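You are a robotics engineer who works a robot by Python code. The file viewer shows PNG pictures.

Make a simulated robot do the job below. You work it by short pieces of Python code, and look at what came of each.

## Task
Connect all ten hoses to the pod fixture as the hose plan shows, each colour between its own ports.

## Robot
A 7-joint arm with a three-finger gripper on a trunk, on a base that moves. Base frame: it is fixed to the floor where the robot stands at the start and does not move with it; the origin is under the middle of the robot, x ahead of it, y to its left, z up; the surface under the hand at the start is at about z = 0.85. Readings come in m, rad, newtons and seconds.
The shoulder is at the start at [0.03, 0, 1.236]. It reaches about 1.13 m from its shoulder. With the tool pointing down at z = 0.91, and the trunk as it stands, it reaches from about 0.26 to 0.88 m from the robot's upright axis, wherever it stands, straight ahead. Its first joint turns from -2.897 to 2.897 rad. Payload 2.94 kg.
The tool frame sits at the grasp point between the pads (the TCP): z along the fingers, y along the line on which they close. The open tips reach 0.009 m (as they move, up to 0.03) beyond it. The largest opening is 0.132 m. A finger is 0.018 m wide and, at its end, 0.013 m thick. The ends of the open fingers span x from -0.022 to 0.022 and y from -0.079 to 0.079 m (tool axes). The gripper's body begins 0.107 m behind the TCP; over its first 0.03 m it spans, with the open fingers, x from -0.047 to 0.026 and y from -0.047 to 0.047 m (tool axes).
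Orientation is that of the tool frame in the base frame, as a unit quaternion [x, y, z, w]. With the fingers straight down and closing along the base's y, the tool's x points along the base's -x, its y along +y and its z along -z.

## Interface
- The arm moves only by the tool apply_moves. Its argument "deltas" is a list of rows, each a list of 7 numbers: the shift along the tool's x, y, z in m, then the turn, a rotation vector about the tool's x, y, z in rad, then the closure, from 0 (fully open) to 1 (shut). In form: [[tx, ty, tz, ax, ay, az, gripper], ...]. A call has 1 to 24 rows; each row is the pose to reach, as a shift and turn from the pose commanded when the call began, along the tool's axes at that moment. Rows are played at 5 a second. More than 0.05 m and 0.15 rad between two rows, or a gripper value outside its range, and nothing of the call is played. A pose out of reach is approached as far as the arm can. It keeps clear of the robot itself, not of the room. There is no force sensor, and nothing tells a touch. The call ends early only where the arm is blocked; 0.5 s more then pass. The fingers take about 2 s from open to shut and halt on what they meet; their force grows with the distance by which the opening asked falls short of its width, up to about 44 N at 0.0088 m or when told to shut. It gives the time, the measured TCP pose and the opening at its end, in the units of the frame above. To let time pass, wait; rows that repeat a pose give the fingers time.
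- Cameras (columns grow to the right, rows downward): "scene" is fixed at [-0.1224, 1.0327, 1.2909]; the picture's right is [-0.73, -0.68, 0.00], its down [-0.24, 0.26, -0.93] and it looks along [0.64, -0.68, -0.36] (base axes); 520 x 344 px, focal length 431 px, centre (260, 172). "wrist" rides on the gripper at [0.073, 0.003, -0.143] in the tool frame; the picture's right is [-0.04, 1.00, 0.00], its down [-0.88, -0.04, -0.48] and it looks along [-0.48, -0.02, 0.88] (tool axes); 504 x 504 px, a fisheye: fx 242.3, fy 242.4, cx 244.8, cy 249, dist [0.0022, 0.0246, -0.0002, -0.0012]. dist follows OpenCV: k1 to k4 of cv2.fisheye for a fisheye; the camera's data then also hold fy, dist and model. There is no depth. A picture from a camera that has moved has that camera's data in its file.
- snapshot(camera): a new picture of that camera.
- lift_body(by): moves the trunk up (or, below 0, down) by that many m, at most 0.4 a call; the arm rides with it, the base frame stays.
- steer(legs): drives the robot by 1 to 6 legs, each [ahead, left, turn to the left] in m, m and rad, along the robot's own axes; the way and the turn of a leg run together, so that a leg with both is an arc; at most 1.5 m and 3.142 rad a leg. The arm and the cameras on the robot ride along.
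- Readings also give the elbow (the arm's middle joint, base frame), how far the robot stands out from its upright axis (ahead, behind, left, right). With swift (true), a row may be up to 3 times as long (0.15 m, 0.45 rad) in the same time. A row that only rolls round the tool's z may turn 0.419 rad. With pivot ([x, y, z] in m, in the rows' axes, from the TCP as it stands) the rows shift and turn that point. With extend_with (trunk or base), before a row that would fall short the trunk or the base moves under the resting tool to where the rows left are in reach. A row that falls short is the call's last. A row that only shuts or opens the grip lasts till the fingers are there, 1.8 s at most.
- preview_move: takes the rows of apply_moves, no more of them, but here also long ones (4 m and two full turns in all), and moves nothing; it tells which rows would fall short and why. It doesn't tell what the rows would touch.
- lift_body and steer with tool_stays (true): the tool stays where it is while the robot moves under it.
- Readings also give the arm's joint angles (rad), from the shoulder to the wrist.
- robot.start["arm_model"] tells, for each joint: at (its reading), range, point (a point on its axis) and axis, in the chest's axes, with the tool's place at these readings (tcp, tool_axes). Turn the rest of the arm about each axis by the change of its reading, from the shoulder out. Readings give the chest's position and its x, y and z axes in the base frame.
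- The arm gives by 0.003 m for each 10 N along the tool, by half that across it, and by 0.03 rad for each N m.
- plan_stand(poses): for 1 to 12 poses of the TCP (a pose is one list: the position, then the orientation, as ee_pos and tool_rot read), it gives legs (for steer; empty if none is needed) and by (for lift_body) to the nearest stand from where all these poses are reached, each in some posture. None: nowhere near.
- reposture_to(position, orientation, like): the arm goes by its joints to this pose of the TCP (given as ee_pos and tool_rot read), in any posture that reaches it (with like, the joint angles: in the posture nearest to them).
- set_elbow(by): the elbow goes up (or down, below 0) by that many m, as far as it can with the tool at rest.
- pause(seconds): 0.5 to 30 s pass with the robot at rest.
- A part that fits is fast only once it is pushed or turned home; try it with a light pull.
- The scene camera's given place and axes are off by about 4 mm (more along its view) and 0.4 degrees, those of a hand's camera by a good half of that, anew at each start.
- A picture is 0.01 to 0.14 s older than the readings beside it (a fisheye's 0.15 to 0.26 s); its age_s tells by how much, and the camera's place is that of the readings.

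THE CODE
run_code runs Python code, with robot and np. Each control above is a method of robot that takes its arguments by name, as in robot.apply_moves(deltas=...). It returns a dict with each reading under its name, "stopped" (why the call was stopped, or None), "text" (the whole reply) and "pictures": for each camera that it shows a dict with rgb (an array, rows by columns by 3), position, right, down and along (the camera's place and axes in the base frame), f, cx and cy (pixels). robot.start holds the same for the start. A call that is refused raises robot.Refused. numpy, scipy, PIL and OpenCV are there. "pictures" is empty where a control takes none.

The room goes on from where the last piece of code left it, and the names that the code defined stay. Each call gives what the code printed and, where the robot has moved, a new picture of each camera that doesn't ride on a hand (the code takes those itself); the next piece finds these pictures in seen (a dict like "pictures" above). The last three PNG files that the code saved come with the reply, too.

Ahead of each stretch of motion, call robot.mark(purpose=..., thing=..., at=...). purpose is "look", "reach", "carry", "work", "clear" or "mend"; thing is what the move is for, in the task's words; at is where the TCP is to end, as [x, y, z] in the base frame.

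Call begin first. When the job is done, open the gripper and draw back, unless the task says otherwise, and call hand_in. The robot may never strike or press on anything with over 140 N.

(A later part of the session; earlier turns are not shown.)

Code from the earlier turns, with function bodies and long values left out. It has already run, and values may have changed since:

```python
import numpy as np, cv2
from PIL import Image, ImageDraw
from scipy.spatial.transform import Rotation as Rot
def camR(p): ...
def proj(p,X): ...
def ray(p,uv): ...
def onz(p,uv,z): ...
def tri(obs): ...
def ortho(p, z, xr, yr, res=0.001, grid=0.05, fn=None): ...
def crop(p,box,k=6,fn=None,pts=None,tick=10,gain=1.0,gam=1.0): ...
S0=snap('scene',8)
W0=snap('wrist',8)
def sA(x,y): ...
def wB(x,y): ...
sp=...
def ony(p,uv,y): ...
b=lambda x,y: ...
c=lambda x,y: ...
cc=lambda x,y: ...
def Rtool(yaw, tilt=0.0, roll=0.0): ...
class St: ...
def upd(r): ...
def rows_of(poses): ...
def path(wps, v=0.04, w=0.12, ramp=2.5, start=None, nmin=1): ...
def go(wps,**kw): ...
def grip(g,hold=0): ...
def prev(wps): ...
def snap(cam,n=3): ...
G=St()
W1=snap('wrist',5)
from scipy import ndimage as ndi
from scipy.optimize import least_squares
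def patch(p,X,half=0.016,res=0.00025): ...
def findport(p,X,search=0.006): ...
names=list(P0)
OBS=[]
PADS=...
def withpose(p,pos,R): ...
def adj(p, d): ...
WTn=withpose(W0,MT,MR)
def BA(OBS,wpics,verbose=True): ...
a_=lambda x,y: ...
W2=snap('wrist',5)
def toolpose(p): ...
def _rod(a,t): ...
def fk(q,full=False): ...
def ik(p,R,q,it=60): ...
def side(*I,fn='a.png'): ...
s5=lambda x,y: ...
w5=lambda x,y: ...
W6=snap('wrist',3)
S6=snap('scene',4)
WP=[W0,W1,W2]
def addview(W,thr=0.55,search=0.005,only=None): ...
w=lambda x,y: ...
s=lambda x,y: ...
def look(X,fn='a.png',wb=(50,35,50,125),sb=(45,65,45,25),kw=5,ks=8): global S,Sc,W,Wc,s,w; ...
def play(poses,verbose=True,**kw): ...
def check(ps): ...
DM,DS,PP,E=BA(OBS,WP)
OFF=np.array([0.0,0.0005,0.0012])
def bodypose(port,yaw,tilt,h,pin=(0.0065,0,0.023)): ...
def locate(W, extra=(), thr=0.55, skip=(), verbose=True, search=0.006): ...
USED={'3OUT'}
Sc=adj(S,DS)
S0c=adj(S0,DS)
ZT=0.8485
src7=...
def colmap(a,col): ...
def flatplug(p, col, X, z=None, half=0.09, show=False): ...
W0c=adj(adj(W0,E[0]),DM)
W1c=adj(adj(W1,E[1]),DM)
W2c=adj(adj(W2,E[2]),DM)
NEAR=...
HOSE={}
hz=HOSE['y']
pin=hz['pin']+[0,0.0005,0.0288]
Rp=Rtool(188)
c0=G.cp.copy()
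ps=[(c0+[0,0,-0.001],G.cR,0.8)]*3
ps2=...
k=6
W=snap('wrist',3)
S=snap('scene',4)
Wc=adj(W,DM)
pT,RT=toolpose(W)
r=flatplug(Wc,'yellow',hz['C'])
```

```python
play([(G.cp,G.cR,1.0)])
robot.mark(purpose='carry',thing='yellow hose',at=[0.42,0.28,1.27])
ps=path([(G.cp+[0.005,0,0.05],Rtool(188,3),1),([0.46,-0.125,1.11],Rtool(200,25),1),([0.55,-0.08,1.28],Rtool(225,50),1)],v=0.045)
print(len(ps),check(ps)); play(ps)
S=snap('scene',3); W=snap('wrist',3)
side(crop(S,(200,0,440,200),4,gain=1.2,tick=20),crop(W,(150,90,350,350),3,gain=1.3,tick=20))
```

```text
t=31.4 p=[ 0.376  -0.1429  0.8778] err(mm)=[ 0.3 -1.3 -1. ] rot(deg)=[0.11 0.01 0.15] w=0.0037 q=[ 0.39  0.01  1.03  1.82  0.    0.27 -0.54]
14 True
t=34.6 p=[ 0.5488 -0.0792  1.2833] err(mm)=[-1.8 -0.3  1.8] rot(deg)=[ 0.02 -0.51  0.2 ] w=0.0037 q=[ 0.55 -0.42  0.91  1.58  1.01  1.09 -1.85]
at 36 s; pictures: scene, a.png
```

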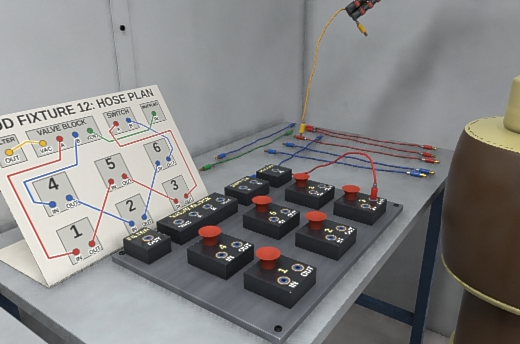

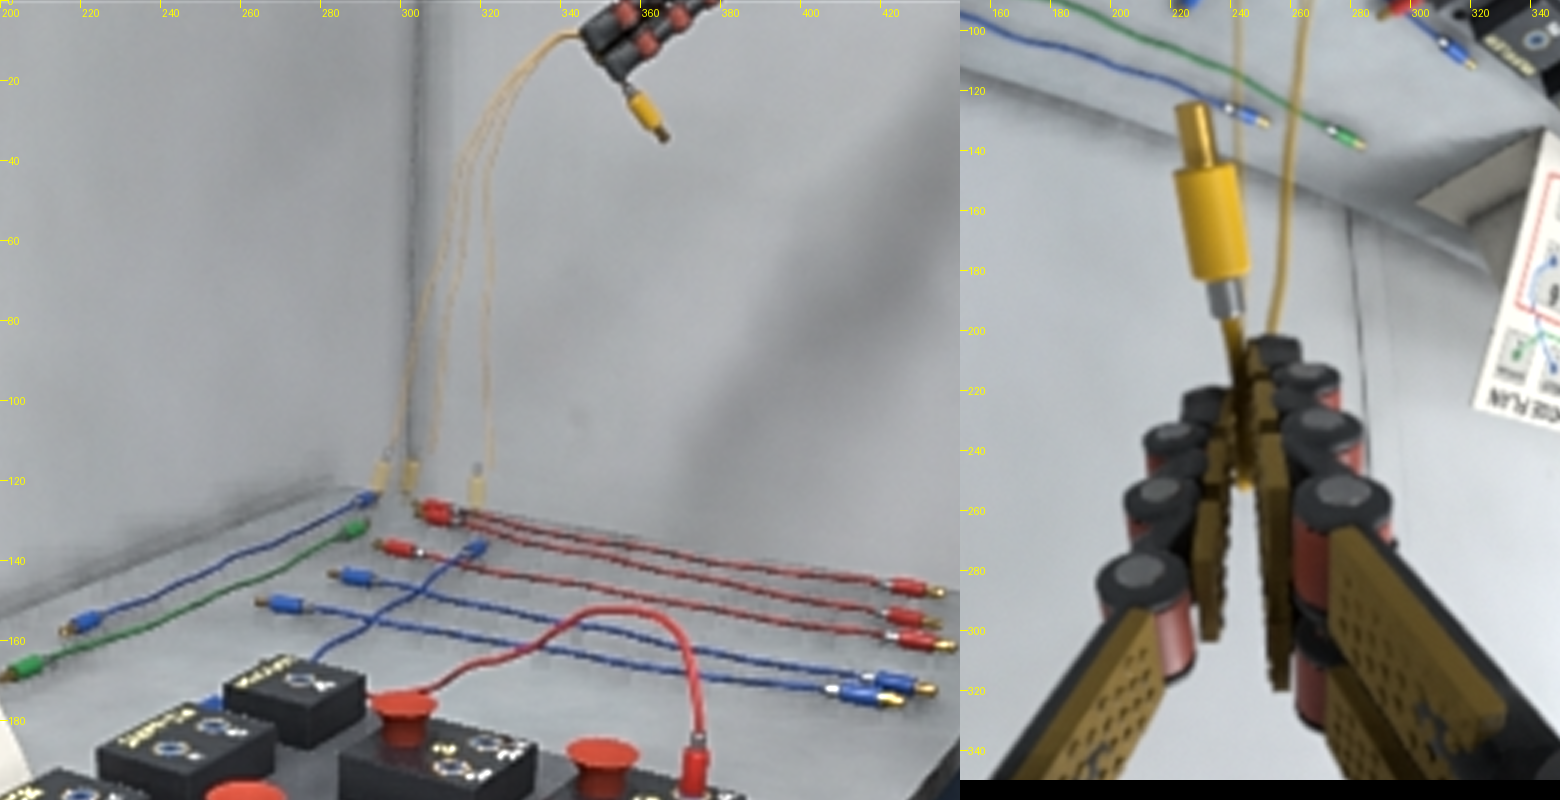

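```python
ps=path([([0.56,-0.03,1.34],Rtool(262,55),1)],v=0.04); print(len(ps),check(ps)); play(ps)
rel=(G.cp.copy(),G.cR.copy(),np.array(G.r['robot x, y, heading']))
r=robot.steer(legs=[[-0.14,0.36,0.0]]); upd(r); print(r['text'])
b0=rel[2]; b1=np.array(r['robot x, y, heading']); Rz=Rot.from_euler('z',b1[2]-b0[2]).as_matrix()
G.cp=Rz@(rel[0]-[b0[0],b0[1],0])+[b1[0],b1[1],0]; G.cR=Rz@rel[1]
print((G.p-G.cp)*1000)
W=snap('wrist',1); Wc,pT,RT=locate(W,search=0.012); print((pT-G.cp)*1000)
crop(W,(0,0,504,380),2.5,'a.png',tick=50,gain=1.3,pts=[proj(Wc,PP[k]) for k in names]);
```

```text
8 True
t=40.7 p=[ 0.5568 -0.0295  1.3423] err(mm)=[-3.8 -0.6  0.8] rot(deg)=[-0.14 -0.15 -0.13] w=0.0037 q=[ 0.46 -0.11  0.78  1.26  0.89  1.61 -2.05]
clock: 43.7
ee_pos: [0.4193, 0.3317, 1.3421]
tool_rot: [-0.58, 0.671, 0.302, 0.349]
grip_width: 0.0037
joint angles: [0.463, -0.105, 0.78, 1.253, 0.892, 1.609, -2.047]
elbow: [0.0233, 0.2956, 1.6039]
trunk travel left (down, up): [-0.297, 0.243]
robot x, y, heading: [-0.1407, 0.3606, -0.001]
stands out: [0.594, 0.293, 0.272, 0.312]
chest position: [-0.1348, 0.3609, 1.2328]
chest axes: [[1.0, -0.0003, -0.0041], [0.0003, 1.0, 0.0011], [0.0041, -0.0011, 1.0]]
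[1.06151796 2.41793885 2.1       ]
locate ['VA', 'VB', 'VENT', 'SA', '4OUT', '1OUT', '5IN', '2IN'] shift [-0.7 -1.5 -0.7] rms 0.14
[ 0.72816392 -1.42927585  0.95613538]
at 44 s; pictures: scene, a.png
```

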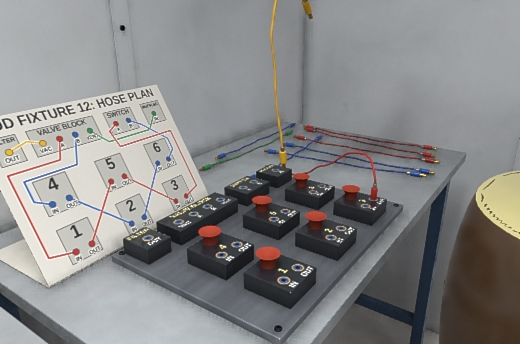

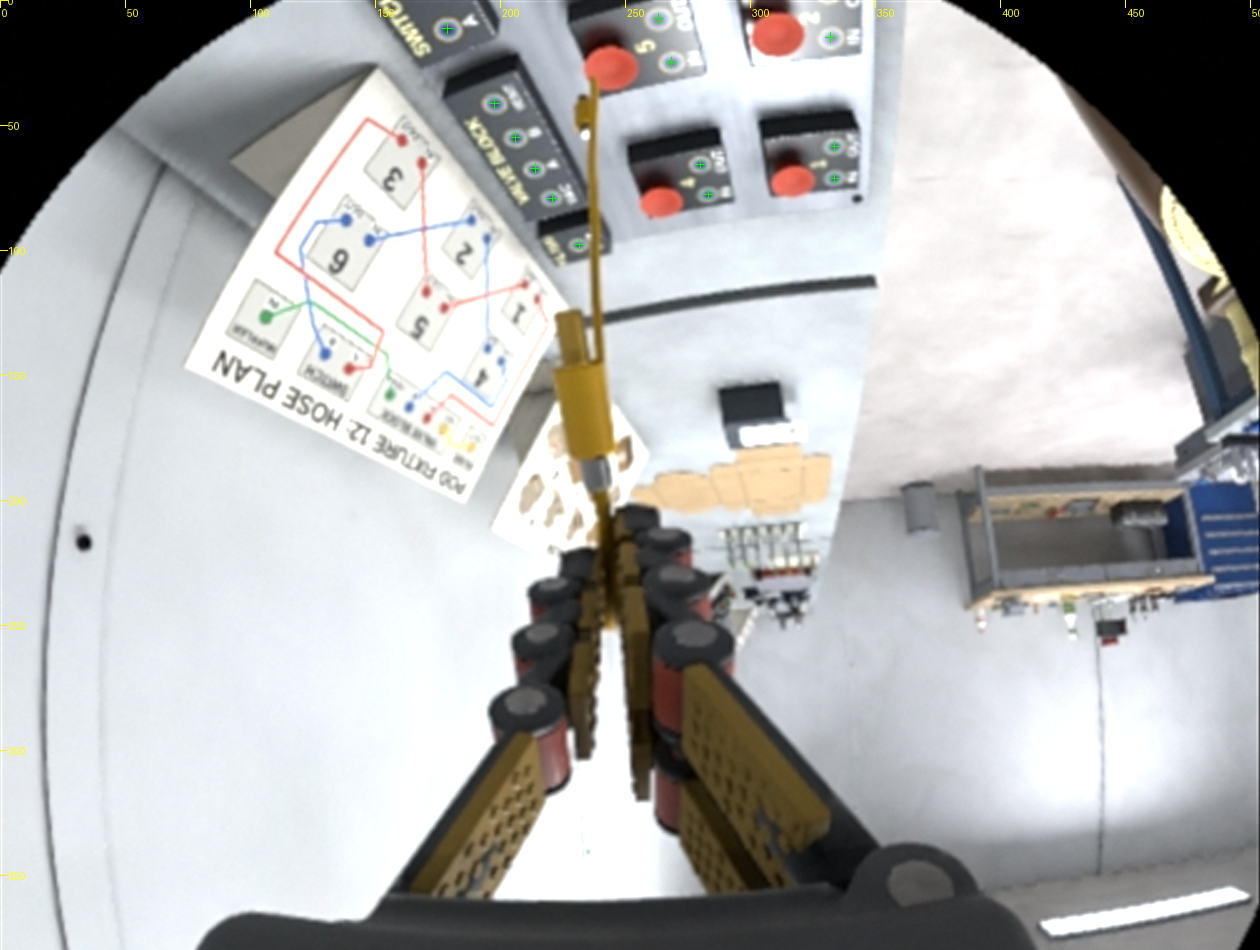

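```python
src8 = r'''
SEG=[(0.026,0.040,0.004,'brass'),(0.0,0.026,0.007,'body'),(-0.010,0.0,0.0042,'fer')]  # along n from the body's rear face
def basis(n):
    a=np.cross(n,[0.3,0.5,0.81]); a/=np.linalg.norm(a); return a,np.cross(n,a)
def sampl(p,uv):
    uv=np.asarray(uv,np.float32); sh=uv.shape[:-1]; uv=uv.reshape(1,-1,2) if uv.ndim!=3 else uv
    return cv2.remap(np.ascontiguousarray(p['rgb'],dtype=np.float32),uv[...,0].copy(),uv[...,1].copy(),cv2.INTER_LINEAR).reshape(sh+(3,))
def contour(p,J,n):
    a,b=basis(n); an=np.linspace(0,2*np.pi,72,endpoint=False); out=[]
    hulls=[]
    for s0,s1,r,nm in SEG:
        L=np.r_[np.c_[np.full(72,s0),r*np.cos(an),r*np.sin(an)],np.c_[np.full(72,s1),r*np.cos(an),r*np.sin(an)]]
        uv=proj(p,J+L@np.array([n,a,b])); h=cv2.convexHull(uv.astype(np.float32),returnPoints=False)[:,0]; hulls.append((L[h],uv[h],nm))
    for i,(L,uv,nm) in enumerate(hulls[:2]):
        Lc=np.r_[L,L[:1]]; uc=np.r_[uv,uv[:1]]; d=np.r_[0,np.cumsum(np.linalg.norm(np.diff(uc,axis=0),axis=1))]
        m=40 if nm=='body' else 22; t=(np.arange(m)+0.5)/m*d[-1]; ip=lambda A,t:np.stack([np.interp(t%d[-1],d,A[:,k]) for k in range(A.shape[1])],-1)
        Ls=ip(Lc,t); us=ip(uc,t); tg=ip(uc,t+0.3)-ip(uc,t-0.3); nr=np.c_[tg[:,1],-tg[:,0]]; nr/=np.linalg.norm(nr,axis=1,keepdims=True)
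        nr*=np.sign(np.sum(nr*(us-uv.mean(0)),1))[:,None]
        for k in range(m):
            if all(cv2.pointPolygonTest(hulls[j][1].astype(np.float32),tuple(map(float,us[k])),True)<-(1.0 if d[-1]>60 else 0.4) for j in range(3) if j!=i): out.append((Ls[k],us[k],nr[k],nm))
    return out,(a,b),hulls
def fitplug(views,col,J,n,prior=None,coarse=0.006,verbose=True):
    J=np.array(J,float); n=np.array(n,float)/np.linalg.norm(n)
    from scipy.optimize import minimize
    if coarse:
        ms=[ndi.gaussian_filter(np.clip(colmap(p['rgb'],col),0,0.6),0.8) for p in views]
        def sc(x):
            a,b=basis(n); JJ=J+x[:3]*1e-3; nn=n+a*x[3]/30+b*x[4]/30; nn/=np.linalg.norm(nn); t=0
            for p,m in zip(views,ms):
                e=np.cross(nn,JJ-p['position']); e/=np.linalg.norm(e)
                P=JJ+np.linspace(0.001,0.025,9)[:,None,None]*nn+np.linspace(-0.0062,0.0062,5)[None,:,None]*e
                uv=proj(p,P); t+=ndi.map_coordinates(m,[uv[...,1],uv[...,0]],order=1).mean()
            pr=0 if prior is None else np.sum(prior(JJ,nn)**2)*0.002
            return -t+pr+0.002*np.sum((x[:3]*1e-3/coarse)**2)+0.001*np.sum((x[3:]/6)**2)
        rs=np.random.RandomState(0); c=[np.zeros(5)]+list(rs.randn(250,5)*np.r_[[coarse*700]*3,3,3]); c.sort(key=sc)
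        x=min((minimize(sc,x0,method='Powell',options=dict(xtol=0.05,ftol=1e-4)) for x0 in c[:3]),key=lambda r:r.fun).x
        a,b=basis(n); J=J+x[:3]*1e-3; n=n+a*x[3]/30+b*x[4]/30; n/=np.linalg.norm(n)
    for it in range(6):
        ob=[]
        for p in views:
            cs,(a,b),_=contour(p,J,n); hw=3.0 if p.get('model')=='fisheye' else 2.0
            L=np.array([c[0] for c in cs]); U=np.array([c[1] for c in cs]); N=np.array([c[2] for c in cs]); isb=np.array([c[3]=='body' for c in cs])
            t=np.linspace(-hw,hw,25); pr=sampl(p,U[:,None]+N[:,None]*t[None,:,None])
            ci=pr[:,:5].mean(1); co=pr[:,-5:].mean(1); dc=ci-co; con=np.linalg.norm(dc,axis=1)
            f=np.clip(np.einsum('ijk,ik->ij',pr-co[:,None],dc)/(con[:,None]**2+1e-6),0,1); e=-hw+2*hw*f.mean(1)
            good=np.where(isb,colmap(ci,col)-colmap(co,col)>0.15,colmap(ci,'yellow')-colmap(co,'yellow')>0.08)&(con>18)&(U.min(1)>4)
            wt=np.minimum(con/60,1)*good*np.where(isb,1,0.7)
            ob.append((p,L,U+N*e[:,None],N,wt))
        def res(x):
            nn=n+a*x[3]+b*x[4]; nn/=np.linalg.norm(nn); aa=a-nn*(a@nn); aa/=np.linalg.norm(aa); bb=np.cross(nn,aa); r=[]
            for p,L,U,N,wt in ob: r.append(np.sum((proj(p,J+x[:3]+L@np.array([nn,aa,bb]))-U)*N,1)*wt/0.7)
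            if prior is not None: r.append(prior(J+x[:3],nn))
            r.append(x[:3]/0.01); r.append(x[3:]/0.3)
            return np.concatenate(r)
        s_=least_squares(res,np.zeros(5),x_scale=[1e-3]*3+[0.03]*2,loss='soft_l1',f_scale=0.7); x=s_.x
        J=J+x[:3]; n=n+a*x[3]+b*x[4]; n/=np.linalg.norm(n)
    if verbose: print('fit edges',[int((o[4]>0).sum()) for o in ob],'rms %.2f'%(np.sqrt(np.mean(s_.fun**2))*0.7))
    return J,n
def overlay(p,box,k,J=None,n=None,pts=None,gain=1.3,tick=10):
    box=[int(v) for v in box]; I=crop(p,box,k,pts=pts,gain=gain,tick=tick); D=ImageDraw.Draw(I)
    if J is not None:
        for L,uv,nm in contour(p,J,n)[2]:
            q=[((u-box[0])*k,(v-box[1])*k) for u,v in uv]; D.line(q+q[:1],fill=(0,255,255),width=1)
    return I
def heldprior(pT,RT,z=0.0244,sz=0.0015,sn=0.1):
    return lambda J,n: np.array([((J-pT)@RT[:,2]-z)/sz,(n@RT[:,2]-0.02)/sn])
'''
open('h8.py','w').write(src8); exec(src8)
i6=[i for i,q in enumerate(WP) if q is W6][0]; W6t=adj(W6,E[i6]); W6c=adj(W6t,DM); p6,R6=toolpose(W6t); S6c=adj(S6,DS)
J0=p6+R6@[0.041,-0.002,0.0244]; n0=R6@[1,-0.05,0]
for views in ([W6c],[W6c,S6c]):
    J,n=fitplug(views,'red',J0,n0,heldprior(p6,R6)); print((R6.T@(J-p6)*1000).round(1),(R6.T@n).round(3),((J+0.04*n-PP['3OUT'])*1000).round(1))
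A=overlay(W6c,(195,100,275,215),5,J,n); us=proj(S6c,J); B=overlay(S6c,(us[0]-20,us[1]-15,us[0]+25,us[1]+30),12,J,n)
J,n=fitplug([Wc],'yellow',pT+RT@[0.041,-0.002,0.0244],RT@[1,-0.05,0],heldprior(pT,RT)); JT=RT.T@(J-pT); nT=RT.T@n; print(JT,nT)
side(A,B,overlay(Wc,(195,100,275,215),5,J,n))
Sx=adj(seen['scene'],DS); print('free tip',tri([(Wc,(585/2.5,112/2.5)),(Sx,(282.5,157))]),G.p)
```

```text
fit edges [48] rms 0.23
[41.8 -4.  27.4] [ 0.992 -0.115  0.053] [-0.4 -2.7  9.2]
fit edges [48, 46] rms 0.27
[41.9 -3.9 24.8] [ 0.994 -0.112  0.019] [-3.4 -0.7 10.9]
fit edges [48] rms 0.35
[ 0.03932461 -0.00384442  0.02489593] [ 0.9914637  -0.11417642  0.06295616]
free tip (array([0.42330309, 0.4022368 , 1.00822545]), [array([ 8.02, -8.26]), array([-7.98, -4.15])]) [0.4193 0.3317 1.3421]
at 44 s; pictures: a.png
```

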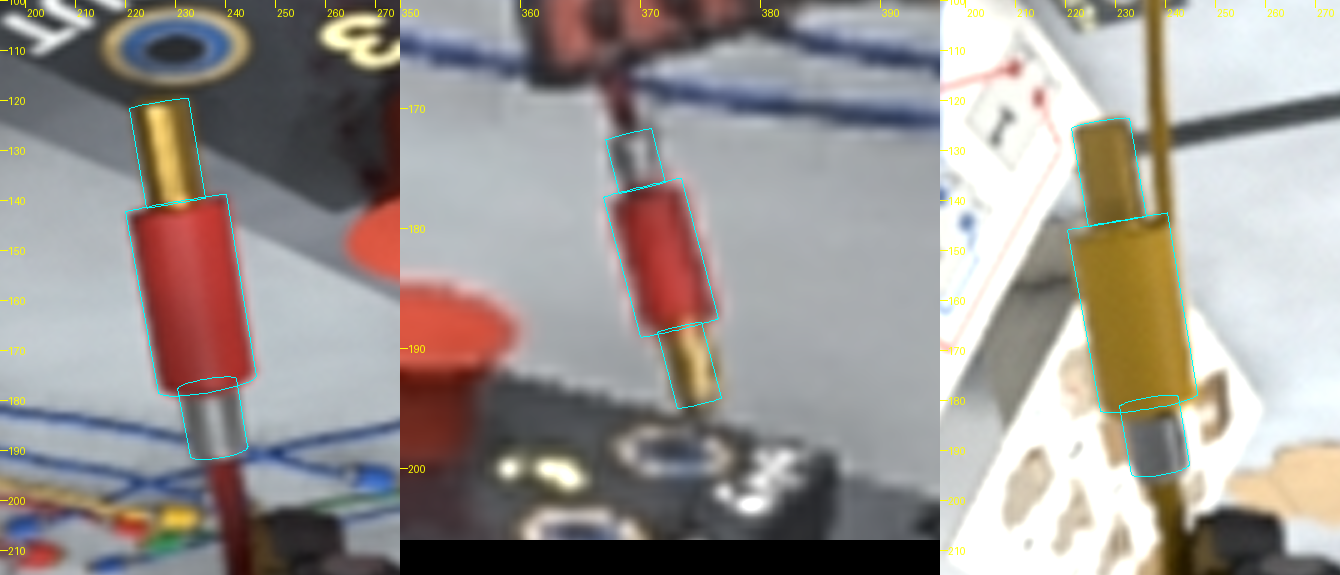

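```python
Uv=(PP['MIN']-PP['FOUT']); Uv/=np.linalg.norm(Uv); Vv=np.array([-Uv[1],Uv[0],0])
def uv2w(u,v,z=None):
    p=PP['3OUT']+Uv*u/1000+Vv*v/1000; 
    if z is not None: p[2]=z
    return p
def hoverpose(port,yaw,tilt,tipT,h=0.011):
    R=Rtool(yaw,tilt); return port+[0,0,h]-R@tipT-OFF,R
OFF=np.array([0.0005,-0.001,0.001])
tipT=JT+0.04*nT; port=PP['VAC'].copy()
ph,Rh=hoverpose(port,258,60,tipT)
L=uv2w(-515,50)
ps1=path([([L[0]+0.05,L[1]-0.16,1.33],Rtool(268,55),1),([L[0],L[1]-0.075,1.27],Rtool(270,55),1),([L[0]+0.01,L[1]-0.075,1.20],Rtool(270,55),1)],v=0.04,ramp=5.7)
ps2=path([([0.36,0.645,1.10],Rtool(266,57),1),(ph+[-0.02,0.005,0.045],Rtool(259,60),1),(ph,Rh,1)],v=0.035,start=ps1[-1])
ps=path([([L[0]+0.05,L[1]-0.16,1.33],Rtool(268,55),1),([L[0],L[1]-0.075,1.27],Rtool(270,55),1),([L[0]+0.01,L[1]-0.075,1.20],Rtool(270,55),1),([0.36,0.645,1.10],Rtool(266,57),1),(ph+[-0.02,0.005,0.045],Rtool(259,60),1),(ph,Rh,1)],v=0.042,ramp=5.0)
print(len(ps),check(ps),L,ph)
q=G.q.copy()
for pp,RR,g in ps: q,e=ik(pp,RR,q); print(q.round(2),round(e,4)) if (e>0.001 or pp is ps[-1][0]) else None
```

```text
25 True [0.25962273 0.75677004 0.89523409] [0.50000176 0.61001914 0.98734259]
[-0.04  0.26  1.2   1.05  1.43  1.01 -2.41] 0.0
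at 47 s; pictures: scene
```

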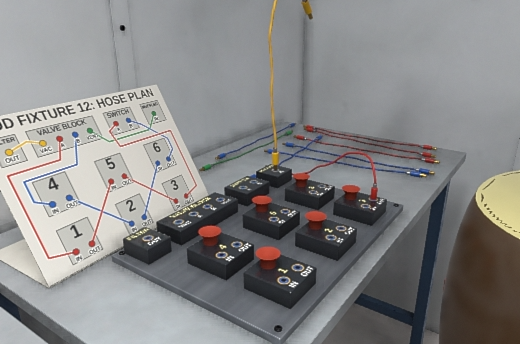

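```python
ps=path([([L[0]+0.05,L[1]-0.16,1.33],Rtool(268,55),1),([L[0],L[1]-0.075,1.27],Rtool(270,55),1),([L[0]+0.01,L[1]-0.075,1.20],Rtool(270,55),1),([0.36,0.645,1.10],Rtool(266,57),1),(ph+[-0.02,0.005,0.045],Rtool(259,60),1),(ph,Rh,1)],v=0.044,ramp=4.6)
print(len(ps))
robot.mark(purpose='carry',thing='yellow hose',at=list(ph))
play(ps)
src9 = r'''
def measure(key,col,JT,nT,fn='a.png',usescene=True,prior=True,extra=()):
    global W,S,Wc,Sc,pT,RT,J,n
    port=PP[key]; W=snap('wrist',2); S=snap('scene',3); Sc=adj(S,DS)
    Wc,pT,RT=locate(W,extra=extra)
    J,n=fitplug([Wc,Sc] if usescene else [Wc],col,pT+RT@JT,RT@nT,heldprior(pT,RT) if prior else None)
    tip=J+0.04*n; hd=RT[:,1]*[1,1,0]; hd=np.array([hd[1],-hd[0],0]); hd*=np.sign(hd@-RT[:,2])/np.linalg.norm(hd)
    print('JT',(RT.T@(J-pT)*1000).round(1),'nT',(RT.T@n).round(3),'tip-port',((tip-port)*1000).round(1),'lean %.1f'%np.degrees(np.arccos(-n[2])),'true-cmd',((pT-G.cp)*1000).round(1))
    u=proj(Wc,port); us=proj(Sc,port)
    side(overlay(Wc,(u[0]-45,u[1]-25,u[0]+45,u[1]+115),4,J,n,pts=[u]),overlay(Sc,(us[0]-25,us[1]-45,us[0]+25,us[1]+11),10,J,n,pts=[us]),fn=fn)
    return J,n
'''
open('h9.py','w').write(src9); exec(src9)
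measure('VAC','yellow',JT,nT)
```

```text
24
t=53.1 p=[0.501  0.6129 0.9895] err(mm)=[0.4 1.8 0.7] rot(deg)=[-0.04 -0.21 -0.12] w=0.0037 q=[-0.04  0.25  1.2   1.07  1.43  1.01 -2.41]
locate ['FOUT', 'VAC', 'VA', 'VB', '4IN', '4OUT'] shift [-1.2 -3.8 -0.8] rms 0.66
fit edges [45, 42] rms 0.29
JT [38.5 -3.3 23.1] nT [ 0.993 -0.12  -0.015] tip-port [-1.2 -5.1 14. ] lean 31.8 true-cmd [ 0.1 -2.1  0.8]
at 53 s; pictures: scene, a.png
```

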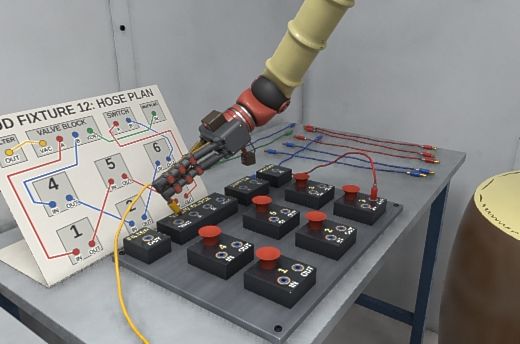

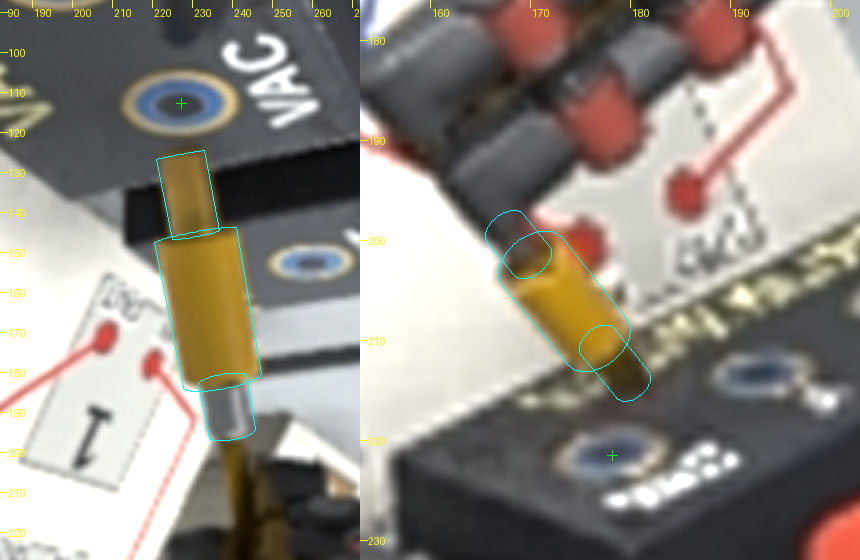

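```python
def addview(W,thr=0.6,search=0.007,only=None):
    n=0
    for k in (only or names):
        if k in USED: continue
        Wc_=adj(W,DM); u=proj(Wc_,PP[k])
        if np.linalg.norm(u-[245,249])>265 or min(u)<8 or max(u)>496: continue
        uv,Y,sc=findport(Wc_,PP[k],search)
        if sc>thr: OBS.append((W,k,uv,0.3)); n+=1; print(k,((Y-PP[k])*1000).round(1)[:2],round(sc,2),end='; ')
    print()
    if n: WP.append(W)
LAY={'3OUT':(0,0),'3IN':(-42,0),'2OUT':(-160,0),'2IN':(-202,0),'1OUT':(-320,0),'1IN':(-362,0),'6OUT':(0,125),'6IN':(-42,125),'5OUT':(-160,125),'5IN':(-202,125),'4OUT':(-320,125),'4IN':(-362,125)}
def BA(OBS,wpics,verbose=True):
    # regular layout: pod pitches, port spacing, back row line; the blocks' places along it are free
    x0=np.r_[DM,DS,PP['3OUT'],np.radians(7.85),[0.160,0.125,0.042,0.271,-0.396,-0.3185,-0.111,0.025,0.0,0.0],np.zeros(6*len(wpics))]
    def un(x):
        o=x[12:15]; a=x[15]; pu,pv,d,vb,uf,uva,us_,um,su,sv=x[16:26]; V=np.array([np.cos(a),np.sin(a),sv]); U=np.array([np.sin(a),-np.cos(a),su]); P={}
        for i in range(6):
            for j,nm in enumerate(('OUT','IN')): P['%d%s'%(i+1,nm)]=o+U*(-(2-i%3)*pu-j*d)+V*(i//3)*pv
        for k,u in (('FOUT',uf),('VAC',uva),('VA',uva+d),('VB',uva+2*d),('VENT',uva+3*d),('SA',us_),('SB',us_+d),('MIN',um)): P[k]=o+U*u+V*vb
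        return x[:6],x[6:12],P,x[26:].reshape(-1,6)
    grp={}
    for p,k,uv,sg in OBS: grp.setdefault(id(p),[]).append((k,uv,sg))
    def res(x):
        dm,ds,P,e=un(x); r=[dm[:3]/0.0025,dm[3:]/0.004,ds[:3]/0.005,ds[3:]/0.007,(e[:,:3]/0.001).ravel(),(e[:,3:]/0.0015).ravel(),x[24:26]/0.001]
        for p,c in [(p,adj(adj(p,e[i]),dm)) for i,p in enumerate(wpics)]+[(S0,adj(S0,ds))]:
            g=grp[id(p)]; r.append(((proj(c,np.array([P[k] for k,_,_ in g]))-np.array([u for _,u,_ in g]))/np.array([s for _,_,s in g])[:,None]).ravel())
        ct=adj(WTn,dm)
        r.append((proj(ct,np.array([X for _,X in PADS]))-np.array([u for u,_ in PADS])).ravel())
        return np.concatenate(r)
    s=least_squares(res,x0,x_scale=1e-3,loss='soft_l1',f_scale=2); dm,ds,P,e=un(s.x)
    if verbose: print('cost %.1f/%d'%(2*s.cost,len(s.fun)),'mount',(dm*1000).round(2),'scene',(ds*1000).round(2),'\nlayout',s.x[12:15].round(4),np.degrees(s.x[15]).round(2),(s.x[16:26]*1000).round(2),'\nlast',(e[-1]*1000).round(2))
    return dm,ds,P,e
addview(W); DM,DS,PP,E=BA(OBS,WP)
S0c=adj(S0,DS); print({k:(proj(S0c,PP[k])-sp[k]).round(2).tolist() for k in names})
measure('VAC','yellow',JT,nT)
```

```text
FOUT [3.  5.5] 0.77; VAC [2.1 5.1] 0.94; VA [2.1 5.1] 0.96; VB [1.1 4.7] 0.94; 4IN [0.2 5. ] 0.83; 4OUT [0.5 5. ] 0.94; 
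cost 32.4/224 mount [-0.11 -1.66 -3.78  1.86  0.28  1.51] scene [ 0.4  -0.07 -2.59 -8.1   3.7   5.11] 
layout [0.2793 0.2404 0.8952] 7.5 [ 1.6047e+02  1.2512e+02  4.2060e+01  2.7153e+02 -3.9708e+02 -3.2016e+02
 -1.1240e+02  2.3930e+01  5.0000e-02  1.1000e-01] 
last [-0.1  -0.73 -1.69  0.28 -0.17  0.14]
{'FOUT': [-0.11, -0.24], 'VAC': [-0.06, -0.01], 'VA': [-0.21, 0.04], 'VB': [0.14, 0.2], 'VENT': [-0.0, 0.19], 'SA': [0.12, 0.08], 'SB': [-0.08, -0.27], 'MIN': [0.08, -0.04], '4IN': [0.11, 0.01], '4OUT': [-0.1, -0.03], '1IN': [-0.04, -0.11], '1OUT': [-0.05, 0.12], '5IN': [0.29, -0.01], '5OUT': [-0.13, 0.01], '2IN': [0.16, 0.01], '2OUT': [0.01, 0.01], '6IN': [0.08, -0.0], '6OUT': [-0.07, 0.25], '3IN': [-0.08, -0.2], '3OUT': [-0.04, 0.04]}
locate ['FOUT', 'VAC', 'VA', 'VB', '4IN', '4OUT'] shift [-0.3 -1.7 -0.7] rms 0.04
fit edges [46, 42] rms 0.32
JT [39.  -3.2 22.5] nT [ 0.992 -0.123 -0.013] tip-port [-1.6 -5.1 14.1] lean 31.7 true-cmd [1.2 0.  1. ]
at 53 s; pictures: a.png
```

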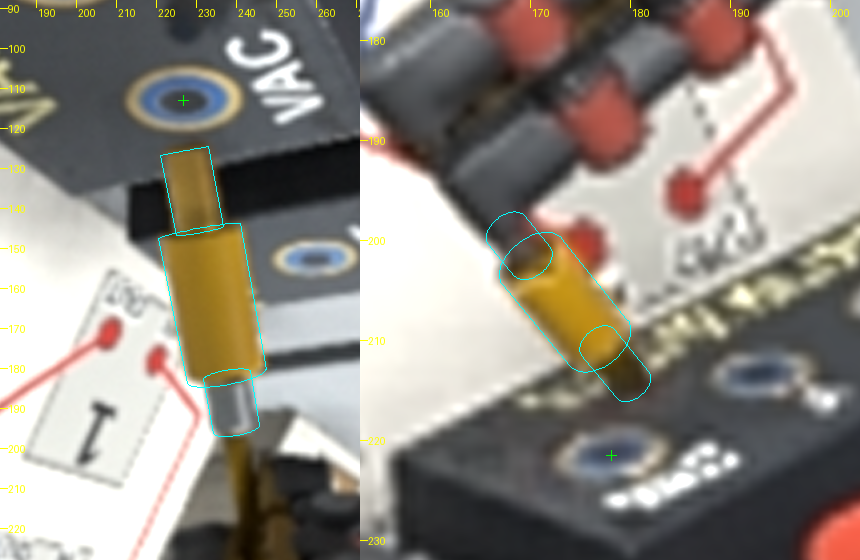

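```python
src10 = r'''
def heldprior(pT,RT,z=0.0235,sz=0.0015,sn=0.1):
    return lambda J,n: np.array([((J-pT)@RT[:,2]-z)/sz,(n@RT[:,2]-0.01)/sn])
def tiltR(R,deg):  # lean more (+) or less (-) about the closing axis
    return R@Rot.from_euler('y',-np.radians(deg)).as_matrix()
def feedpath(key,J,n,pT,RT,dtilt=-5,depth=0.0098):
    port=PP[key]; off=pT-G.cp; dR=RT@G.cR.T
    F=J-0.0105*n; FT=G.cR.T@(F-pT); g0=np.arccos(-n[2]); h=n*[1,1,0]; h/=np.linalg.norm(h)+1e-9
    ax=lambda g:-h*np.sin(g)+np.array([0,0,np.cos(g)])
    k=np.sin(g0)/0.5; lead=0.001*k*h
    Fs=[(port+lead+[0,0,0.0045]+0.0505*ax(g0),0),(port+lead+[0,0,-0.0015]+0.0505*ax(g0),0)]
    for fr,d in ((0.66,0.003),(0.33,0.0048),(0.08,0.0075),(0.0,depth)): Fs.append((port+0.5*lead*fr+(0.0505-d)*ax(g0*fr),1-fr))
    wps=[]
    for Fp,t in Fs:
        R=tiltR(G.cR,dtilt*t); wps.append((Fp-R@FT-off,R,1.0))
    a=path(wps[:1],v=0.006,ramp=1.0)
    return a+[wps[1]]+path(wps[2:],v=0.0065,w=0.05,ramp=1.0,start=wps[1])
def seated(key,col,fn='a.png',depth=0.0095):
    global W,S,Wc,Sc,pT,RT,J,n
    port=PP[key]; W=snap('wrist',2); S=snap('scene',3); Sc=adj(S,DS)
    Wc,pT,RT=locate(W,skip=(key,))
    J=port+[0,0,0.04-depth]; n=np.array([0,0,-1.0]); u=proj(Wc,port); us=proj(Sc,port)
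    side(overlay(Wc,(u[0]-45,u[1]-25,u[0]+45,u[1]+95),4,J,n,pts=[u]),overlay(Sc,(us[0]-25,us[1]-37,us[0]+25,us[1]+11),10,J,n,pts=[us]),fn=fn)
'''
open('h10.py','w').write(src10); exec(src10)
ps=feedpath('VAC',J,n,pT,RT); print(len(ps),check(ps))
robot.mark(purpose='work',thing='yellow hose into valve block VAC',at=list(ps[-1][0]))
play(ps); seated('VAC','yellow')
```

```text
9 True
t=55.4 p=[0.5052 0.5938 0.978 ] err(mm)=[1.5 1.  5.2] rot(deg)=[ 0.19 -0.55 -0.35] w=0.0037 q=[-0.03  0.26  1.18  1.07  1.36  0.96 -2.37]
locate ['FOUT', 'VA', 'VB', '4IN', '4OUT'] shift [-0.9 -0.2  0. ] rms 0.09
at 55 s; pictures: scene, a.png
```

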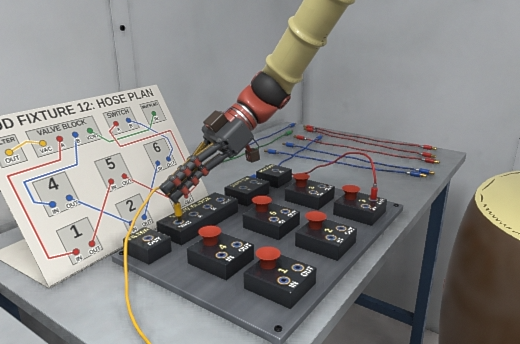

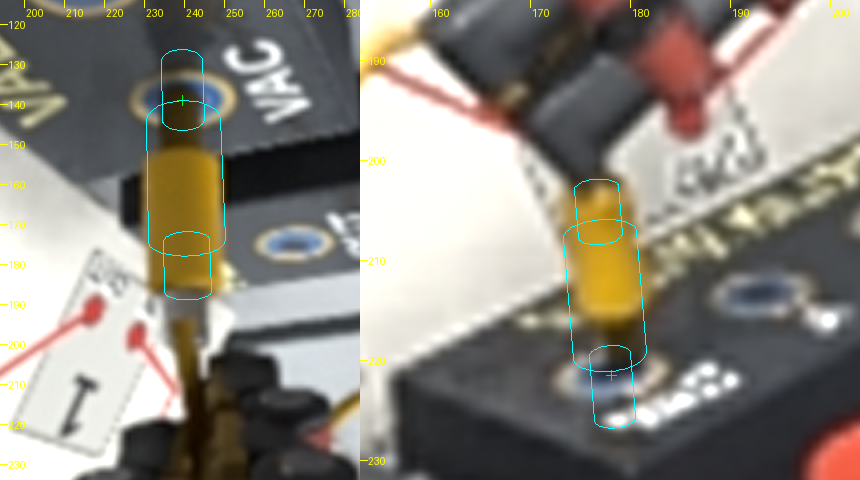

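```python
port=PP['VAC']
J,n=fitplug([Wc,Sc],'yellow',port+[0,0,0.039],[0,0,-1],None,coarse=0.003)
print('tip-port',((J+0.04*n-port)*1000).round(1),'n',n.round(3),'JT',(RT.T@(J-pT)*1000).round(1),'true-cmd',((pT-G.cp)*1000).round(1))
u=proj(Wc,port); us=proj(Sc,port)
side(overlay(Wc,(u[0]-25,u[1]-15,u[0]+25,u[1]+75),8,None,n,gain=2),overlay(Sc,(us[0]-15,us[1]-27,us[0]+15,us[1]+9),20,None,n,gain=1.8),overlay(Sc,(us[0]-15,us[1]-27,us[0]+15,us[1]+9),20,J,n,pts=[us],gain=1.8))
```

```text
fit edges [45, 38] rms 0.34
tip-port [-0.  -2.9 -0. ] n [-0.022 -0.097 -0.995] JT [34.6 -1.7 26. ] true-cmd [2.2 1.4 6.9]
at 55 s; pictures: a.png
```

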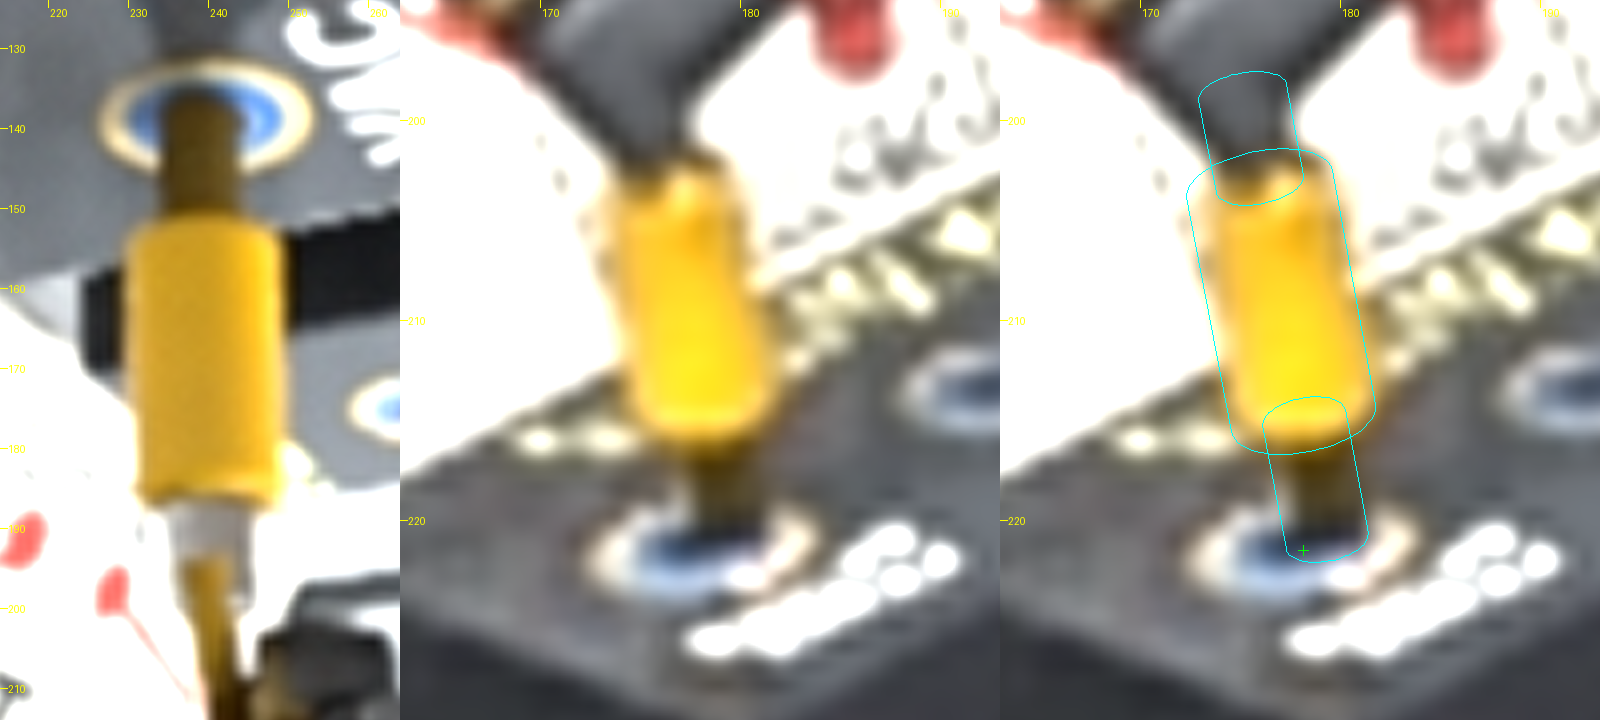

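```python
JT0=np.array([0.039,-0.0032,0.0225]); nT0=np.array([0.992,-0.123,-0.013])
OFF=np.array([0.0012,0.0,0.001])
ph,Rh=hoverpose(PP['VAC'],258,63,JT0+0.04*nT0,h=0.007)
robot.mark(purpose='mend',thing='yellow hose',at=list(ph))
go([(G.cp+[0,0.002,0.011],None,1),(ph,Rh,1)],v=0.009,w=0.06,ramp=1.5)
measure('VAC','yellow',JT0,nT0)
```

```text
t=56.8 p=[0.5022 0.6125 0.9832] err(mm)=[0.7 0.6 0.4] rot(deg)=[-0.25  0.21  0.21] w=0.0037 q=[-0.03  0.28  1.22  1.04  1.47  1.05 -2.45]
locate ['FOUT', 'VAC', 'VA', 'VB', '4IN', '4OUT'] shift [-0.5 -1.6 -0.5] rms 0.08
fit edges [48, 41] rms 0.35
JT [39.6 -2.9 22.8] nT [ 0.993 -0.092  0.073] tip-port [-1.4  3.1  5.4] lean 23.8 true-cmd [0.7 0.4 1.6]
at 57 s; pictures: scene, a.png
```

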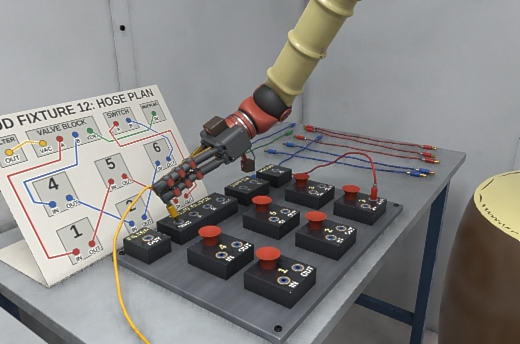

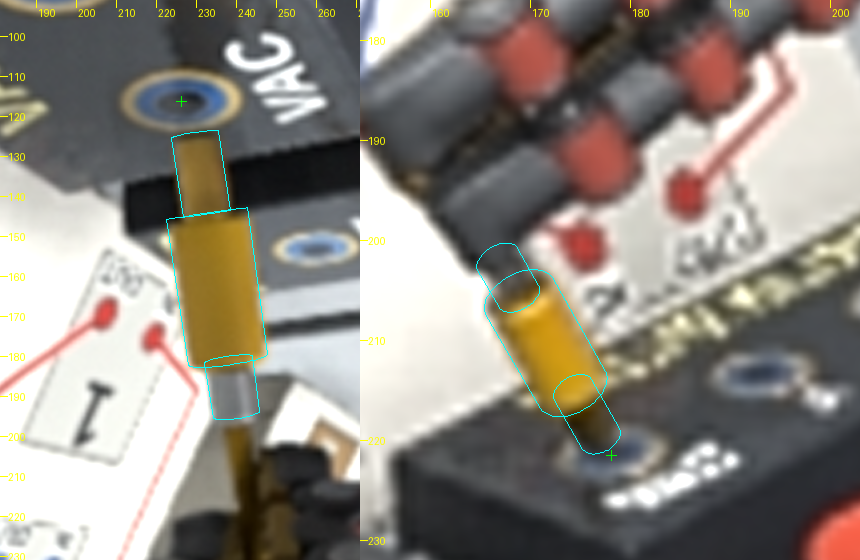

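```python
src11 = r'''
def feedpath(key,J,n,pT,RT,dtilt=-5,depth=0.0095):
    port=PP[key]; off=pT-G.cp
    F=J-0.0105*n; FT=G.cR.T@(F-pT); g0=np.arccos(-n[2]); h=n*[1,1,0]; h/=np.linalg.norm(h)+1e-9
    ax=lambda g:-h*np.sin(g)+np.array([0,0,np.cos(g)])
    k=np.sin(g0)/0.5; Z=np.array([0,0,1.0])
    def wp(c,d,fr):
        R=tiltR(G.cR,dtilt*(1-fr)); return (port+c*k*h-d*Z+0.0505*ax(g0*fr)-R@FT-off,R,1.0)
    a=path([wp(0.0007,-0.004,1)],v=0.007,ramp=1.0)
    a+=[wp(0.0005,-0.0005,1),wp(-0.0009,0.0015,1),wp(-0.0007,0.003,1),wp(-0.0005,0.0033,0.92)]
    b=path([wp(0,0.0038,0.6),wp(0,0.005,0.3),wp(0,0.0072,0.07),wp(0,depth,0)],v=0.006,w=0.05,ramp=1.0,start=a[-1])
    return a,b
def fitin(key,col,J0,n0,fn='a.png'):
    global W,S,Wc,Sc,pT,RT,J,n
    port=PP[key]; W=snap('wrist',2); S=snap('scene',3); Sc=adj(S,DS)
    Wc,pT,RT=locate(W,skip=(key,))
    J,n=fitplug([Wc,Sc],col,J0,n0,heldprior(pT,RT,sz=0.004,sn=0.5),coarse=0.004)
    print('JT',(RT.T@(J-pT)*1000).round(1),'tip-port',((J+0.04*n-port)*1000).round(1),'lean %.1f'%np.degrees(np.arccos(-n[2])),'true-cmd',((pT-G.cp)*1000).round(1))
    u=proj(Wc,port); us=proj(Sc,port)
    side(overlay(Wc,(u[0]-40,u[1]-20,u[0]+40,u[1]+90),4,J,n,pts=[u],gain=1.5),overlay(Sc,(us[0]-22,us[1]-33,us[0]+22,us[1]+11),10,None,n,pts=[us],gain=1.4),fn=fn)
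'''
open('h11.py','w').write(src11); exec(src11)
fa,fb=feedpath('VAC',J,n,pT,RT); print(len(fa),len(fb),check(fa+fb))
robot.mark(purpose='work',thing='yellow hose into valve block VAC',at=list(fb[-1][0]))
play(fa); fitin('VAC','yellow',PP['VAC']-0.037*n,n)
```

```text
6 5 True
t=58.4 p=[0.5037 0.6091 0.9763] err(mm)=[0.6 1.2 1.5] rot(deg)=[ 0.12 -0.01  0.12] w=0.0037 q=[-0.02  0.3   1.22  1.03  1.47  1.06 -2.46]
locate ['FOUT', 'VA', 'VB', '4IN', '4OUT'] shift [-0.3 -1.  -0.4] rms 0.09
fit edges [44, 31] rms 0.32
JT [39.2 -3.5 21.5] tip-port [ 0.3 -0.9 -2.2] lean 22.6 true-cmd [-0.   0.7  1.3]
at 59 s; pictures: scene, a.png
```

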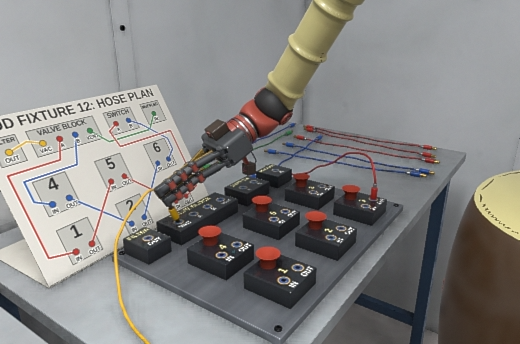

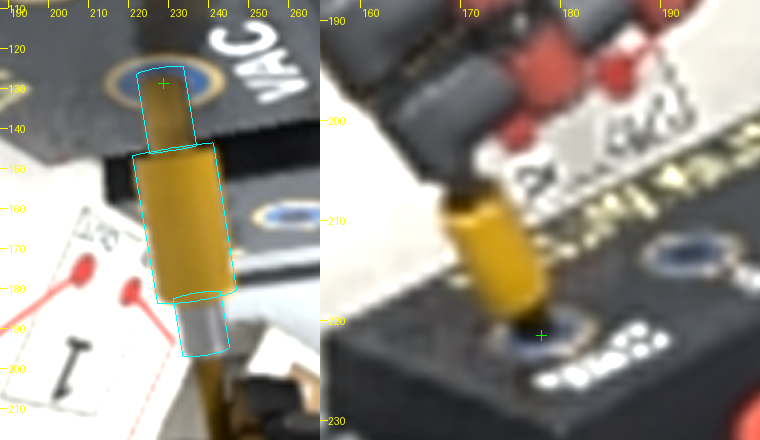

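```python
fb2=[(p+[0,0,-0.0008],R,g) for p,R,g in fb]
play(fb2); fitin('VAC','yellow',PP['VAC']+[0,0,0.031],[0,0,-1])
```

```text
t=60.2 p=[0.5044 0.5927 0.9751] err(mm)=[0.3 1.2 3.3] rot(deg)=[ 0.01 -0.08  0.08] w=0.0037 q=[-0.01  0.28  1.19  1.05  1.38  1.   -2.4 ]
locate ['FOUT', 'VA', 'VB', '4IN', '4OUT'] shift [ 0.4 -0.3  0.5] rms 0.08
fit edges [38, 33] rms 0.35
JT [36.  -1.3 27.9] tip-port [-0.   0.5 -7.3] lean 2.1 true-cmd [1.6 0.7 3. ]
at 60 s; pictures: scene, a.png
```

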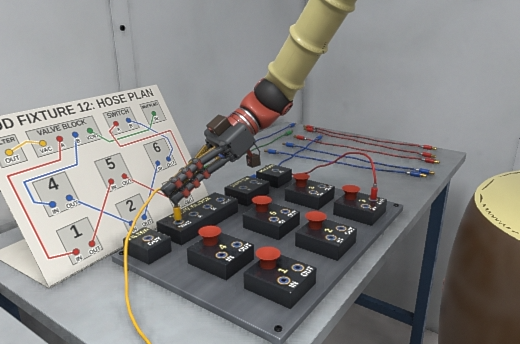

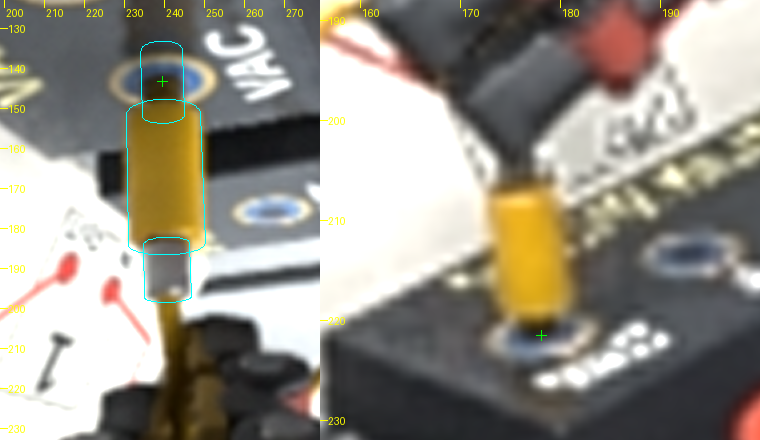

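```python
src12 = r'''
JPIN=np.array([0.0018,0.0,0.0165])
def heading(R): return np.degrees(np.arctan2(R[1,1],R[0,1]))+90
def regrasp(key,J,yaw=None,tilt=42,g=0.8,off=None):
    port=PP[key]; yaw=heading(G.cR) if yaw is None else yaw; R=Rtool(yaw,tilt)
    Jt=np.array([port[0],port[1],J[2]]); p=Jt-R@JPIN-(OFF if off is None else off)
    s0=(G.cp+[0,0,0.002],G.cR,g)
    return [s0,s0]+path([(p,R,g)],v=0.013,w=0.09,ramp=1.3,start=s0)
def bodycheck(key,col,Jz,fn='a.png'):
    # hand round the standing plug: where the port's axis runs in the hand, and how deep the plug sits
    global W,Wc,pT,RT
    port=PP[key]; W=snap('wrist',2); Wc,pT,RT=locate(W,skip=(key,))
    pr=lambda J,n: np.r_[(J+0.033*n-port)[:2]/0.0005,n[:2]/0.05]
    J,n=fitplug([Wc],col,[port[0],port[1],Jz],[0,0,-1],pr,coarse=0.003)
    d=port[2]+0.04-J[2]; JT=RT.T@(J-pT)
    print('depth %.1f'%(d*1000),'JT',(JT*1000).round(1),'true-cmd',((pT-G.cp)*1000).round(1))
    return J,n,d,overlay(Wc,(205,165,285,255),4,J,n,pts=[proj(Wc,port)],gain=1.6)
def press(key,J,d,over=0.0042,pull=0.002):
    port=PP[key]; Jt=np.array([port[0],port[1],J[2]]); p=G.cp+(Jt-(pT+RT@JPIN))
    R=G.cR; play([(p,R,0.87),(p,R,1.0),(p,R,1.0),(p,R,1.0)]+path([(p+[0,0,-(0.0145-d)-over],R,1.0)],v=0.004,ramp=1.0,start=(p,R,1.0)))
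    Wb=snap('wrist',2); zb=G.p[2]
    c=G.cp+[0,0,over+pull]; play([(G.cp+[0,0,over*0.7],R,1.0),(c,R,1.0),(c,R,1.0)])
    Wd=snap('wrist',2)
    # how far the ports moved in the picture between the push and the pull
    ca,cb=locate(Wb,skip=(key,),verbose=False),locate(Wd,skip=(key,),verbose=False)
    print('rise on pull %.2f mm'%((cb[1]-ca[1])[2]*1000),'give on push %.1f'%((ca[1][2]-(c[2]-over-pull)-OFF[2])*1000),'on pull %.1f'%((cb[1][2]-c[2]-OFF[2])*1000))
    return crop(Wb,(215,180,275,250),5,gain=1.6),crop(Wd,(215,180,275,250),5,gain=1.6)
'''
open('h12.py','w').write(src12); exec(src12)
print(heading(G.cR))
ps=regrasp('VAC',J); print(len(ps),check(ps))
robot.mark(purpose='reach',thing='yellow hose plug in VAC',at=list(ps[-1][0]))
play(ps)
J,n,d,I=bodycheck('VAC','yellow',J[2]); side(I)
```

```text
258.0
7 True
t=62.0 p=[0.5056 0.5842 0.9422] err(mm)=[ 1.5 -0.7  0.3] rot(deg)=[-0.38 -0.16 -0.16] w=0.0265 q=[-0.08  0.28  1.11  1.1   1.14  0.78 -2.18]
locate ['VA', 'VB', 'VENT', '4IN', '4OUT'] shift [ 0.   1.  -1.3] rms 0.16
fit edges [36] rms 0.32
depth 6.0 JT [ 2.6  0.1 15.9] true-cmd [1.8 0.4 2.4]
at 62 s; pictures: scene, a.png
```

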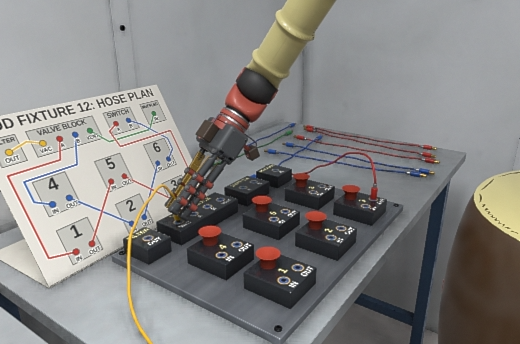

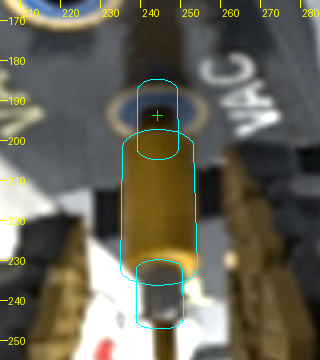

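```python
robot.mark(purpose='work',thing='yellow hose plug in VAC',at=list(G.cp+[0,0,-0.008]))
A,B=press('VAC',J,d)
J,n,d,I=bodycheck('VAC','yellow',PP['VAC'][2]+0.026); side(A,B,I,crop(W,(130,100,504,380),2,gain=1.3,tick=50))
```

```text
t=64.8 p=[0.5027 0.5844 0.9365] err(mm)=[-0.7 -0.2  7.4] rot(deg)=[0.19 0.05 0.03] w=0.0137 q=[-0.08  0.3   1.11  1.09  1.15  0.78 -2.19]
t=65.6 p=[0.5028 0.5846 0.9365] err(mm)=[-0.6 -0.   1.2] rot(deg)=[-0.07  0.09 -0.23] w=0.0137 q=[-0.08  0.29  1.11  1.09  1.14  0.78 -2.19]
rise on pull -0.06 mm give on push 7.4 on pull 1.1
locate ['VA', 'VB', 'VENT', '4IN', '4OUT'] shift [-0.3  1.2  0.4] rms 0.05
fit edges [16] rms 0.20
depth 13.1 JT [ 1.3  0.1 17.3] true-cmd [ 1.  -0.4  2.1]
at 66 s; pictures: scene, a.png
```

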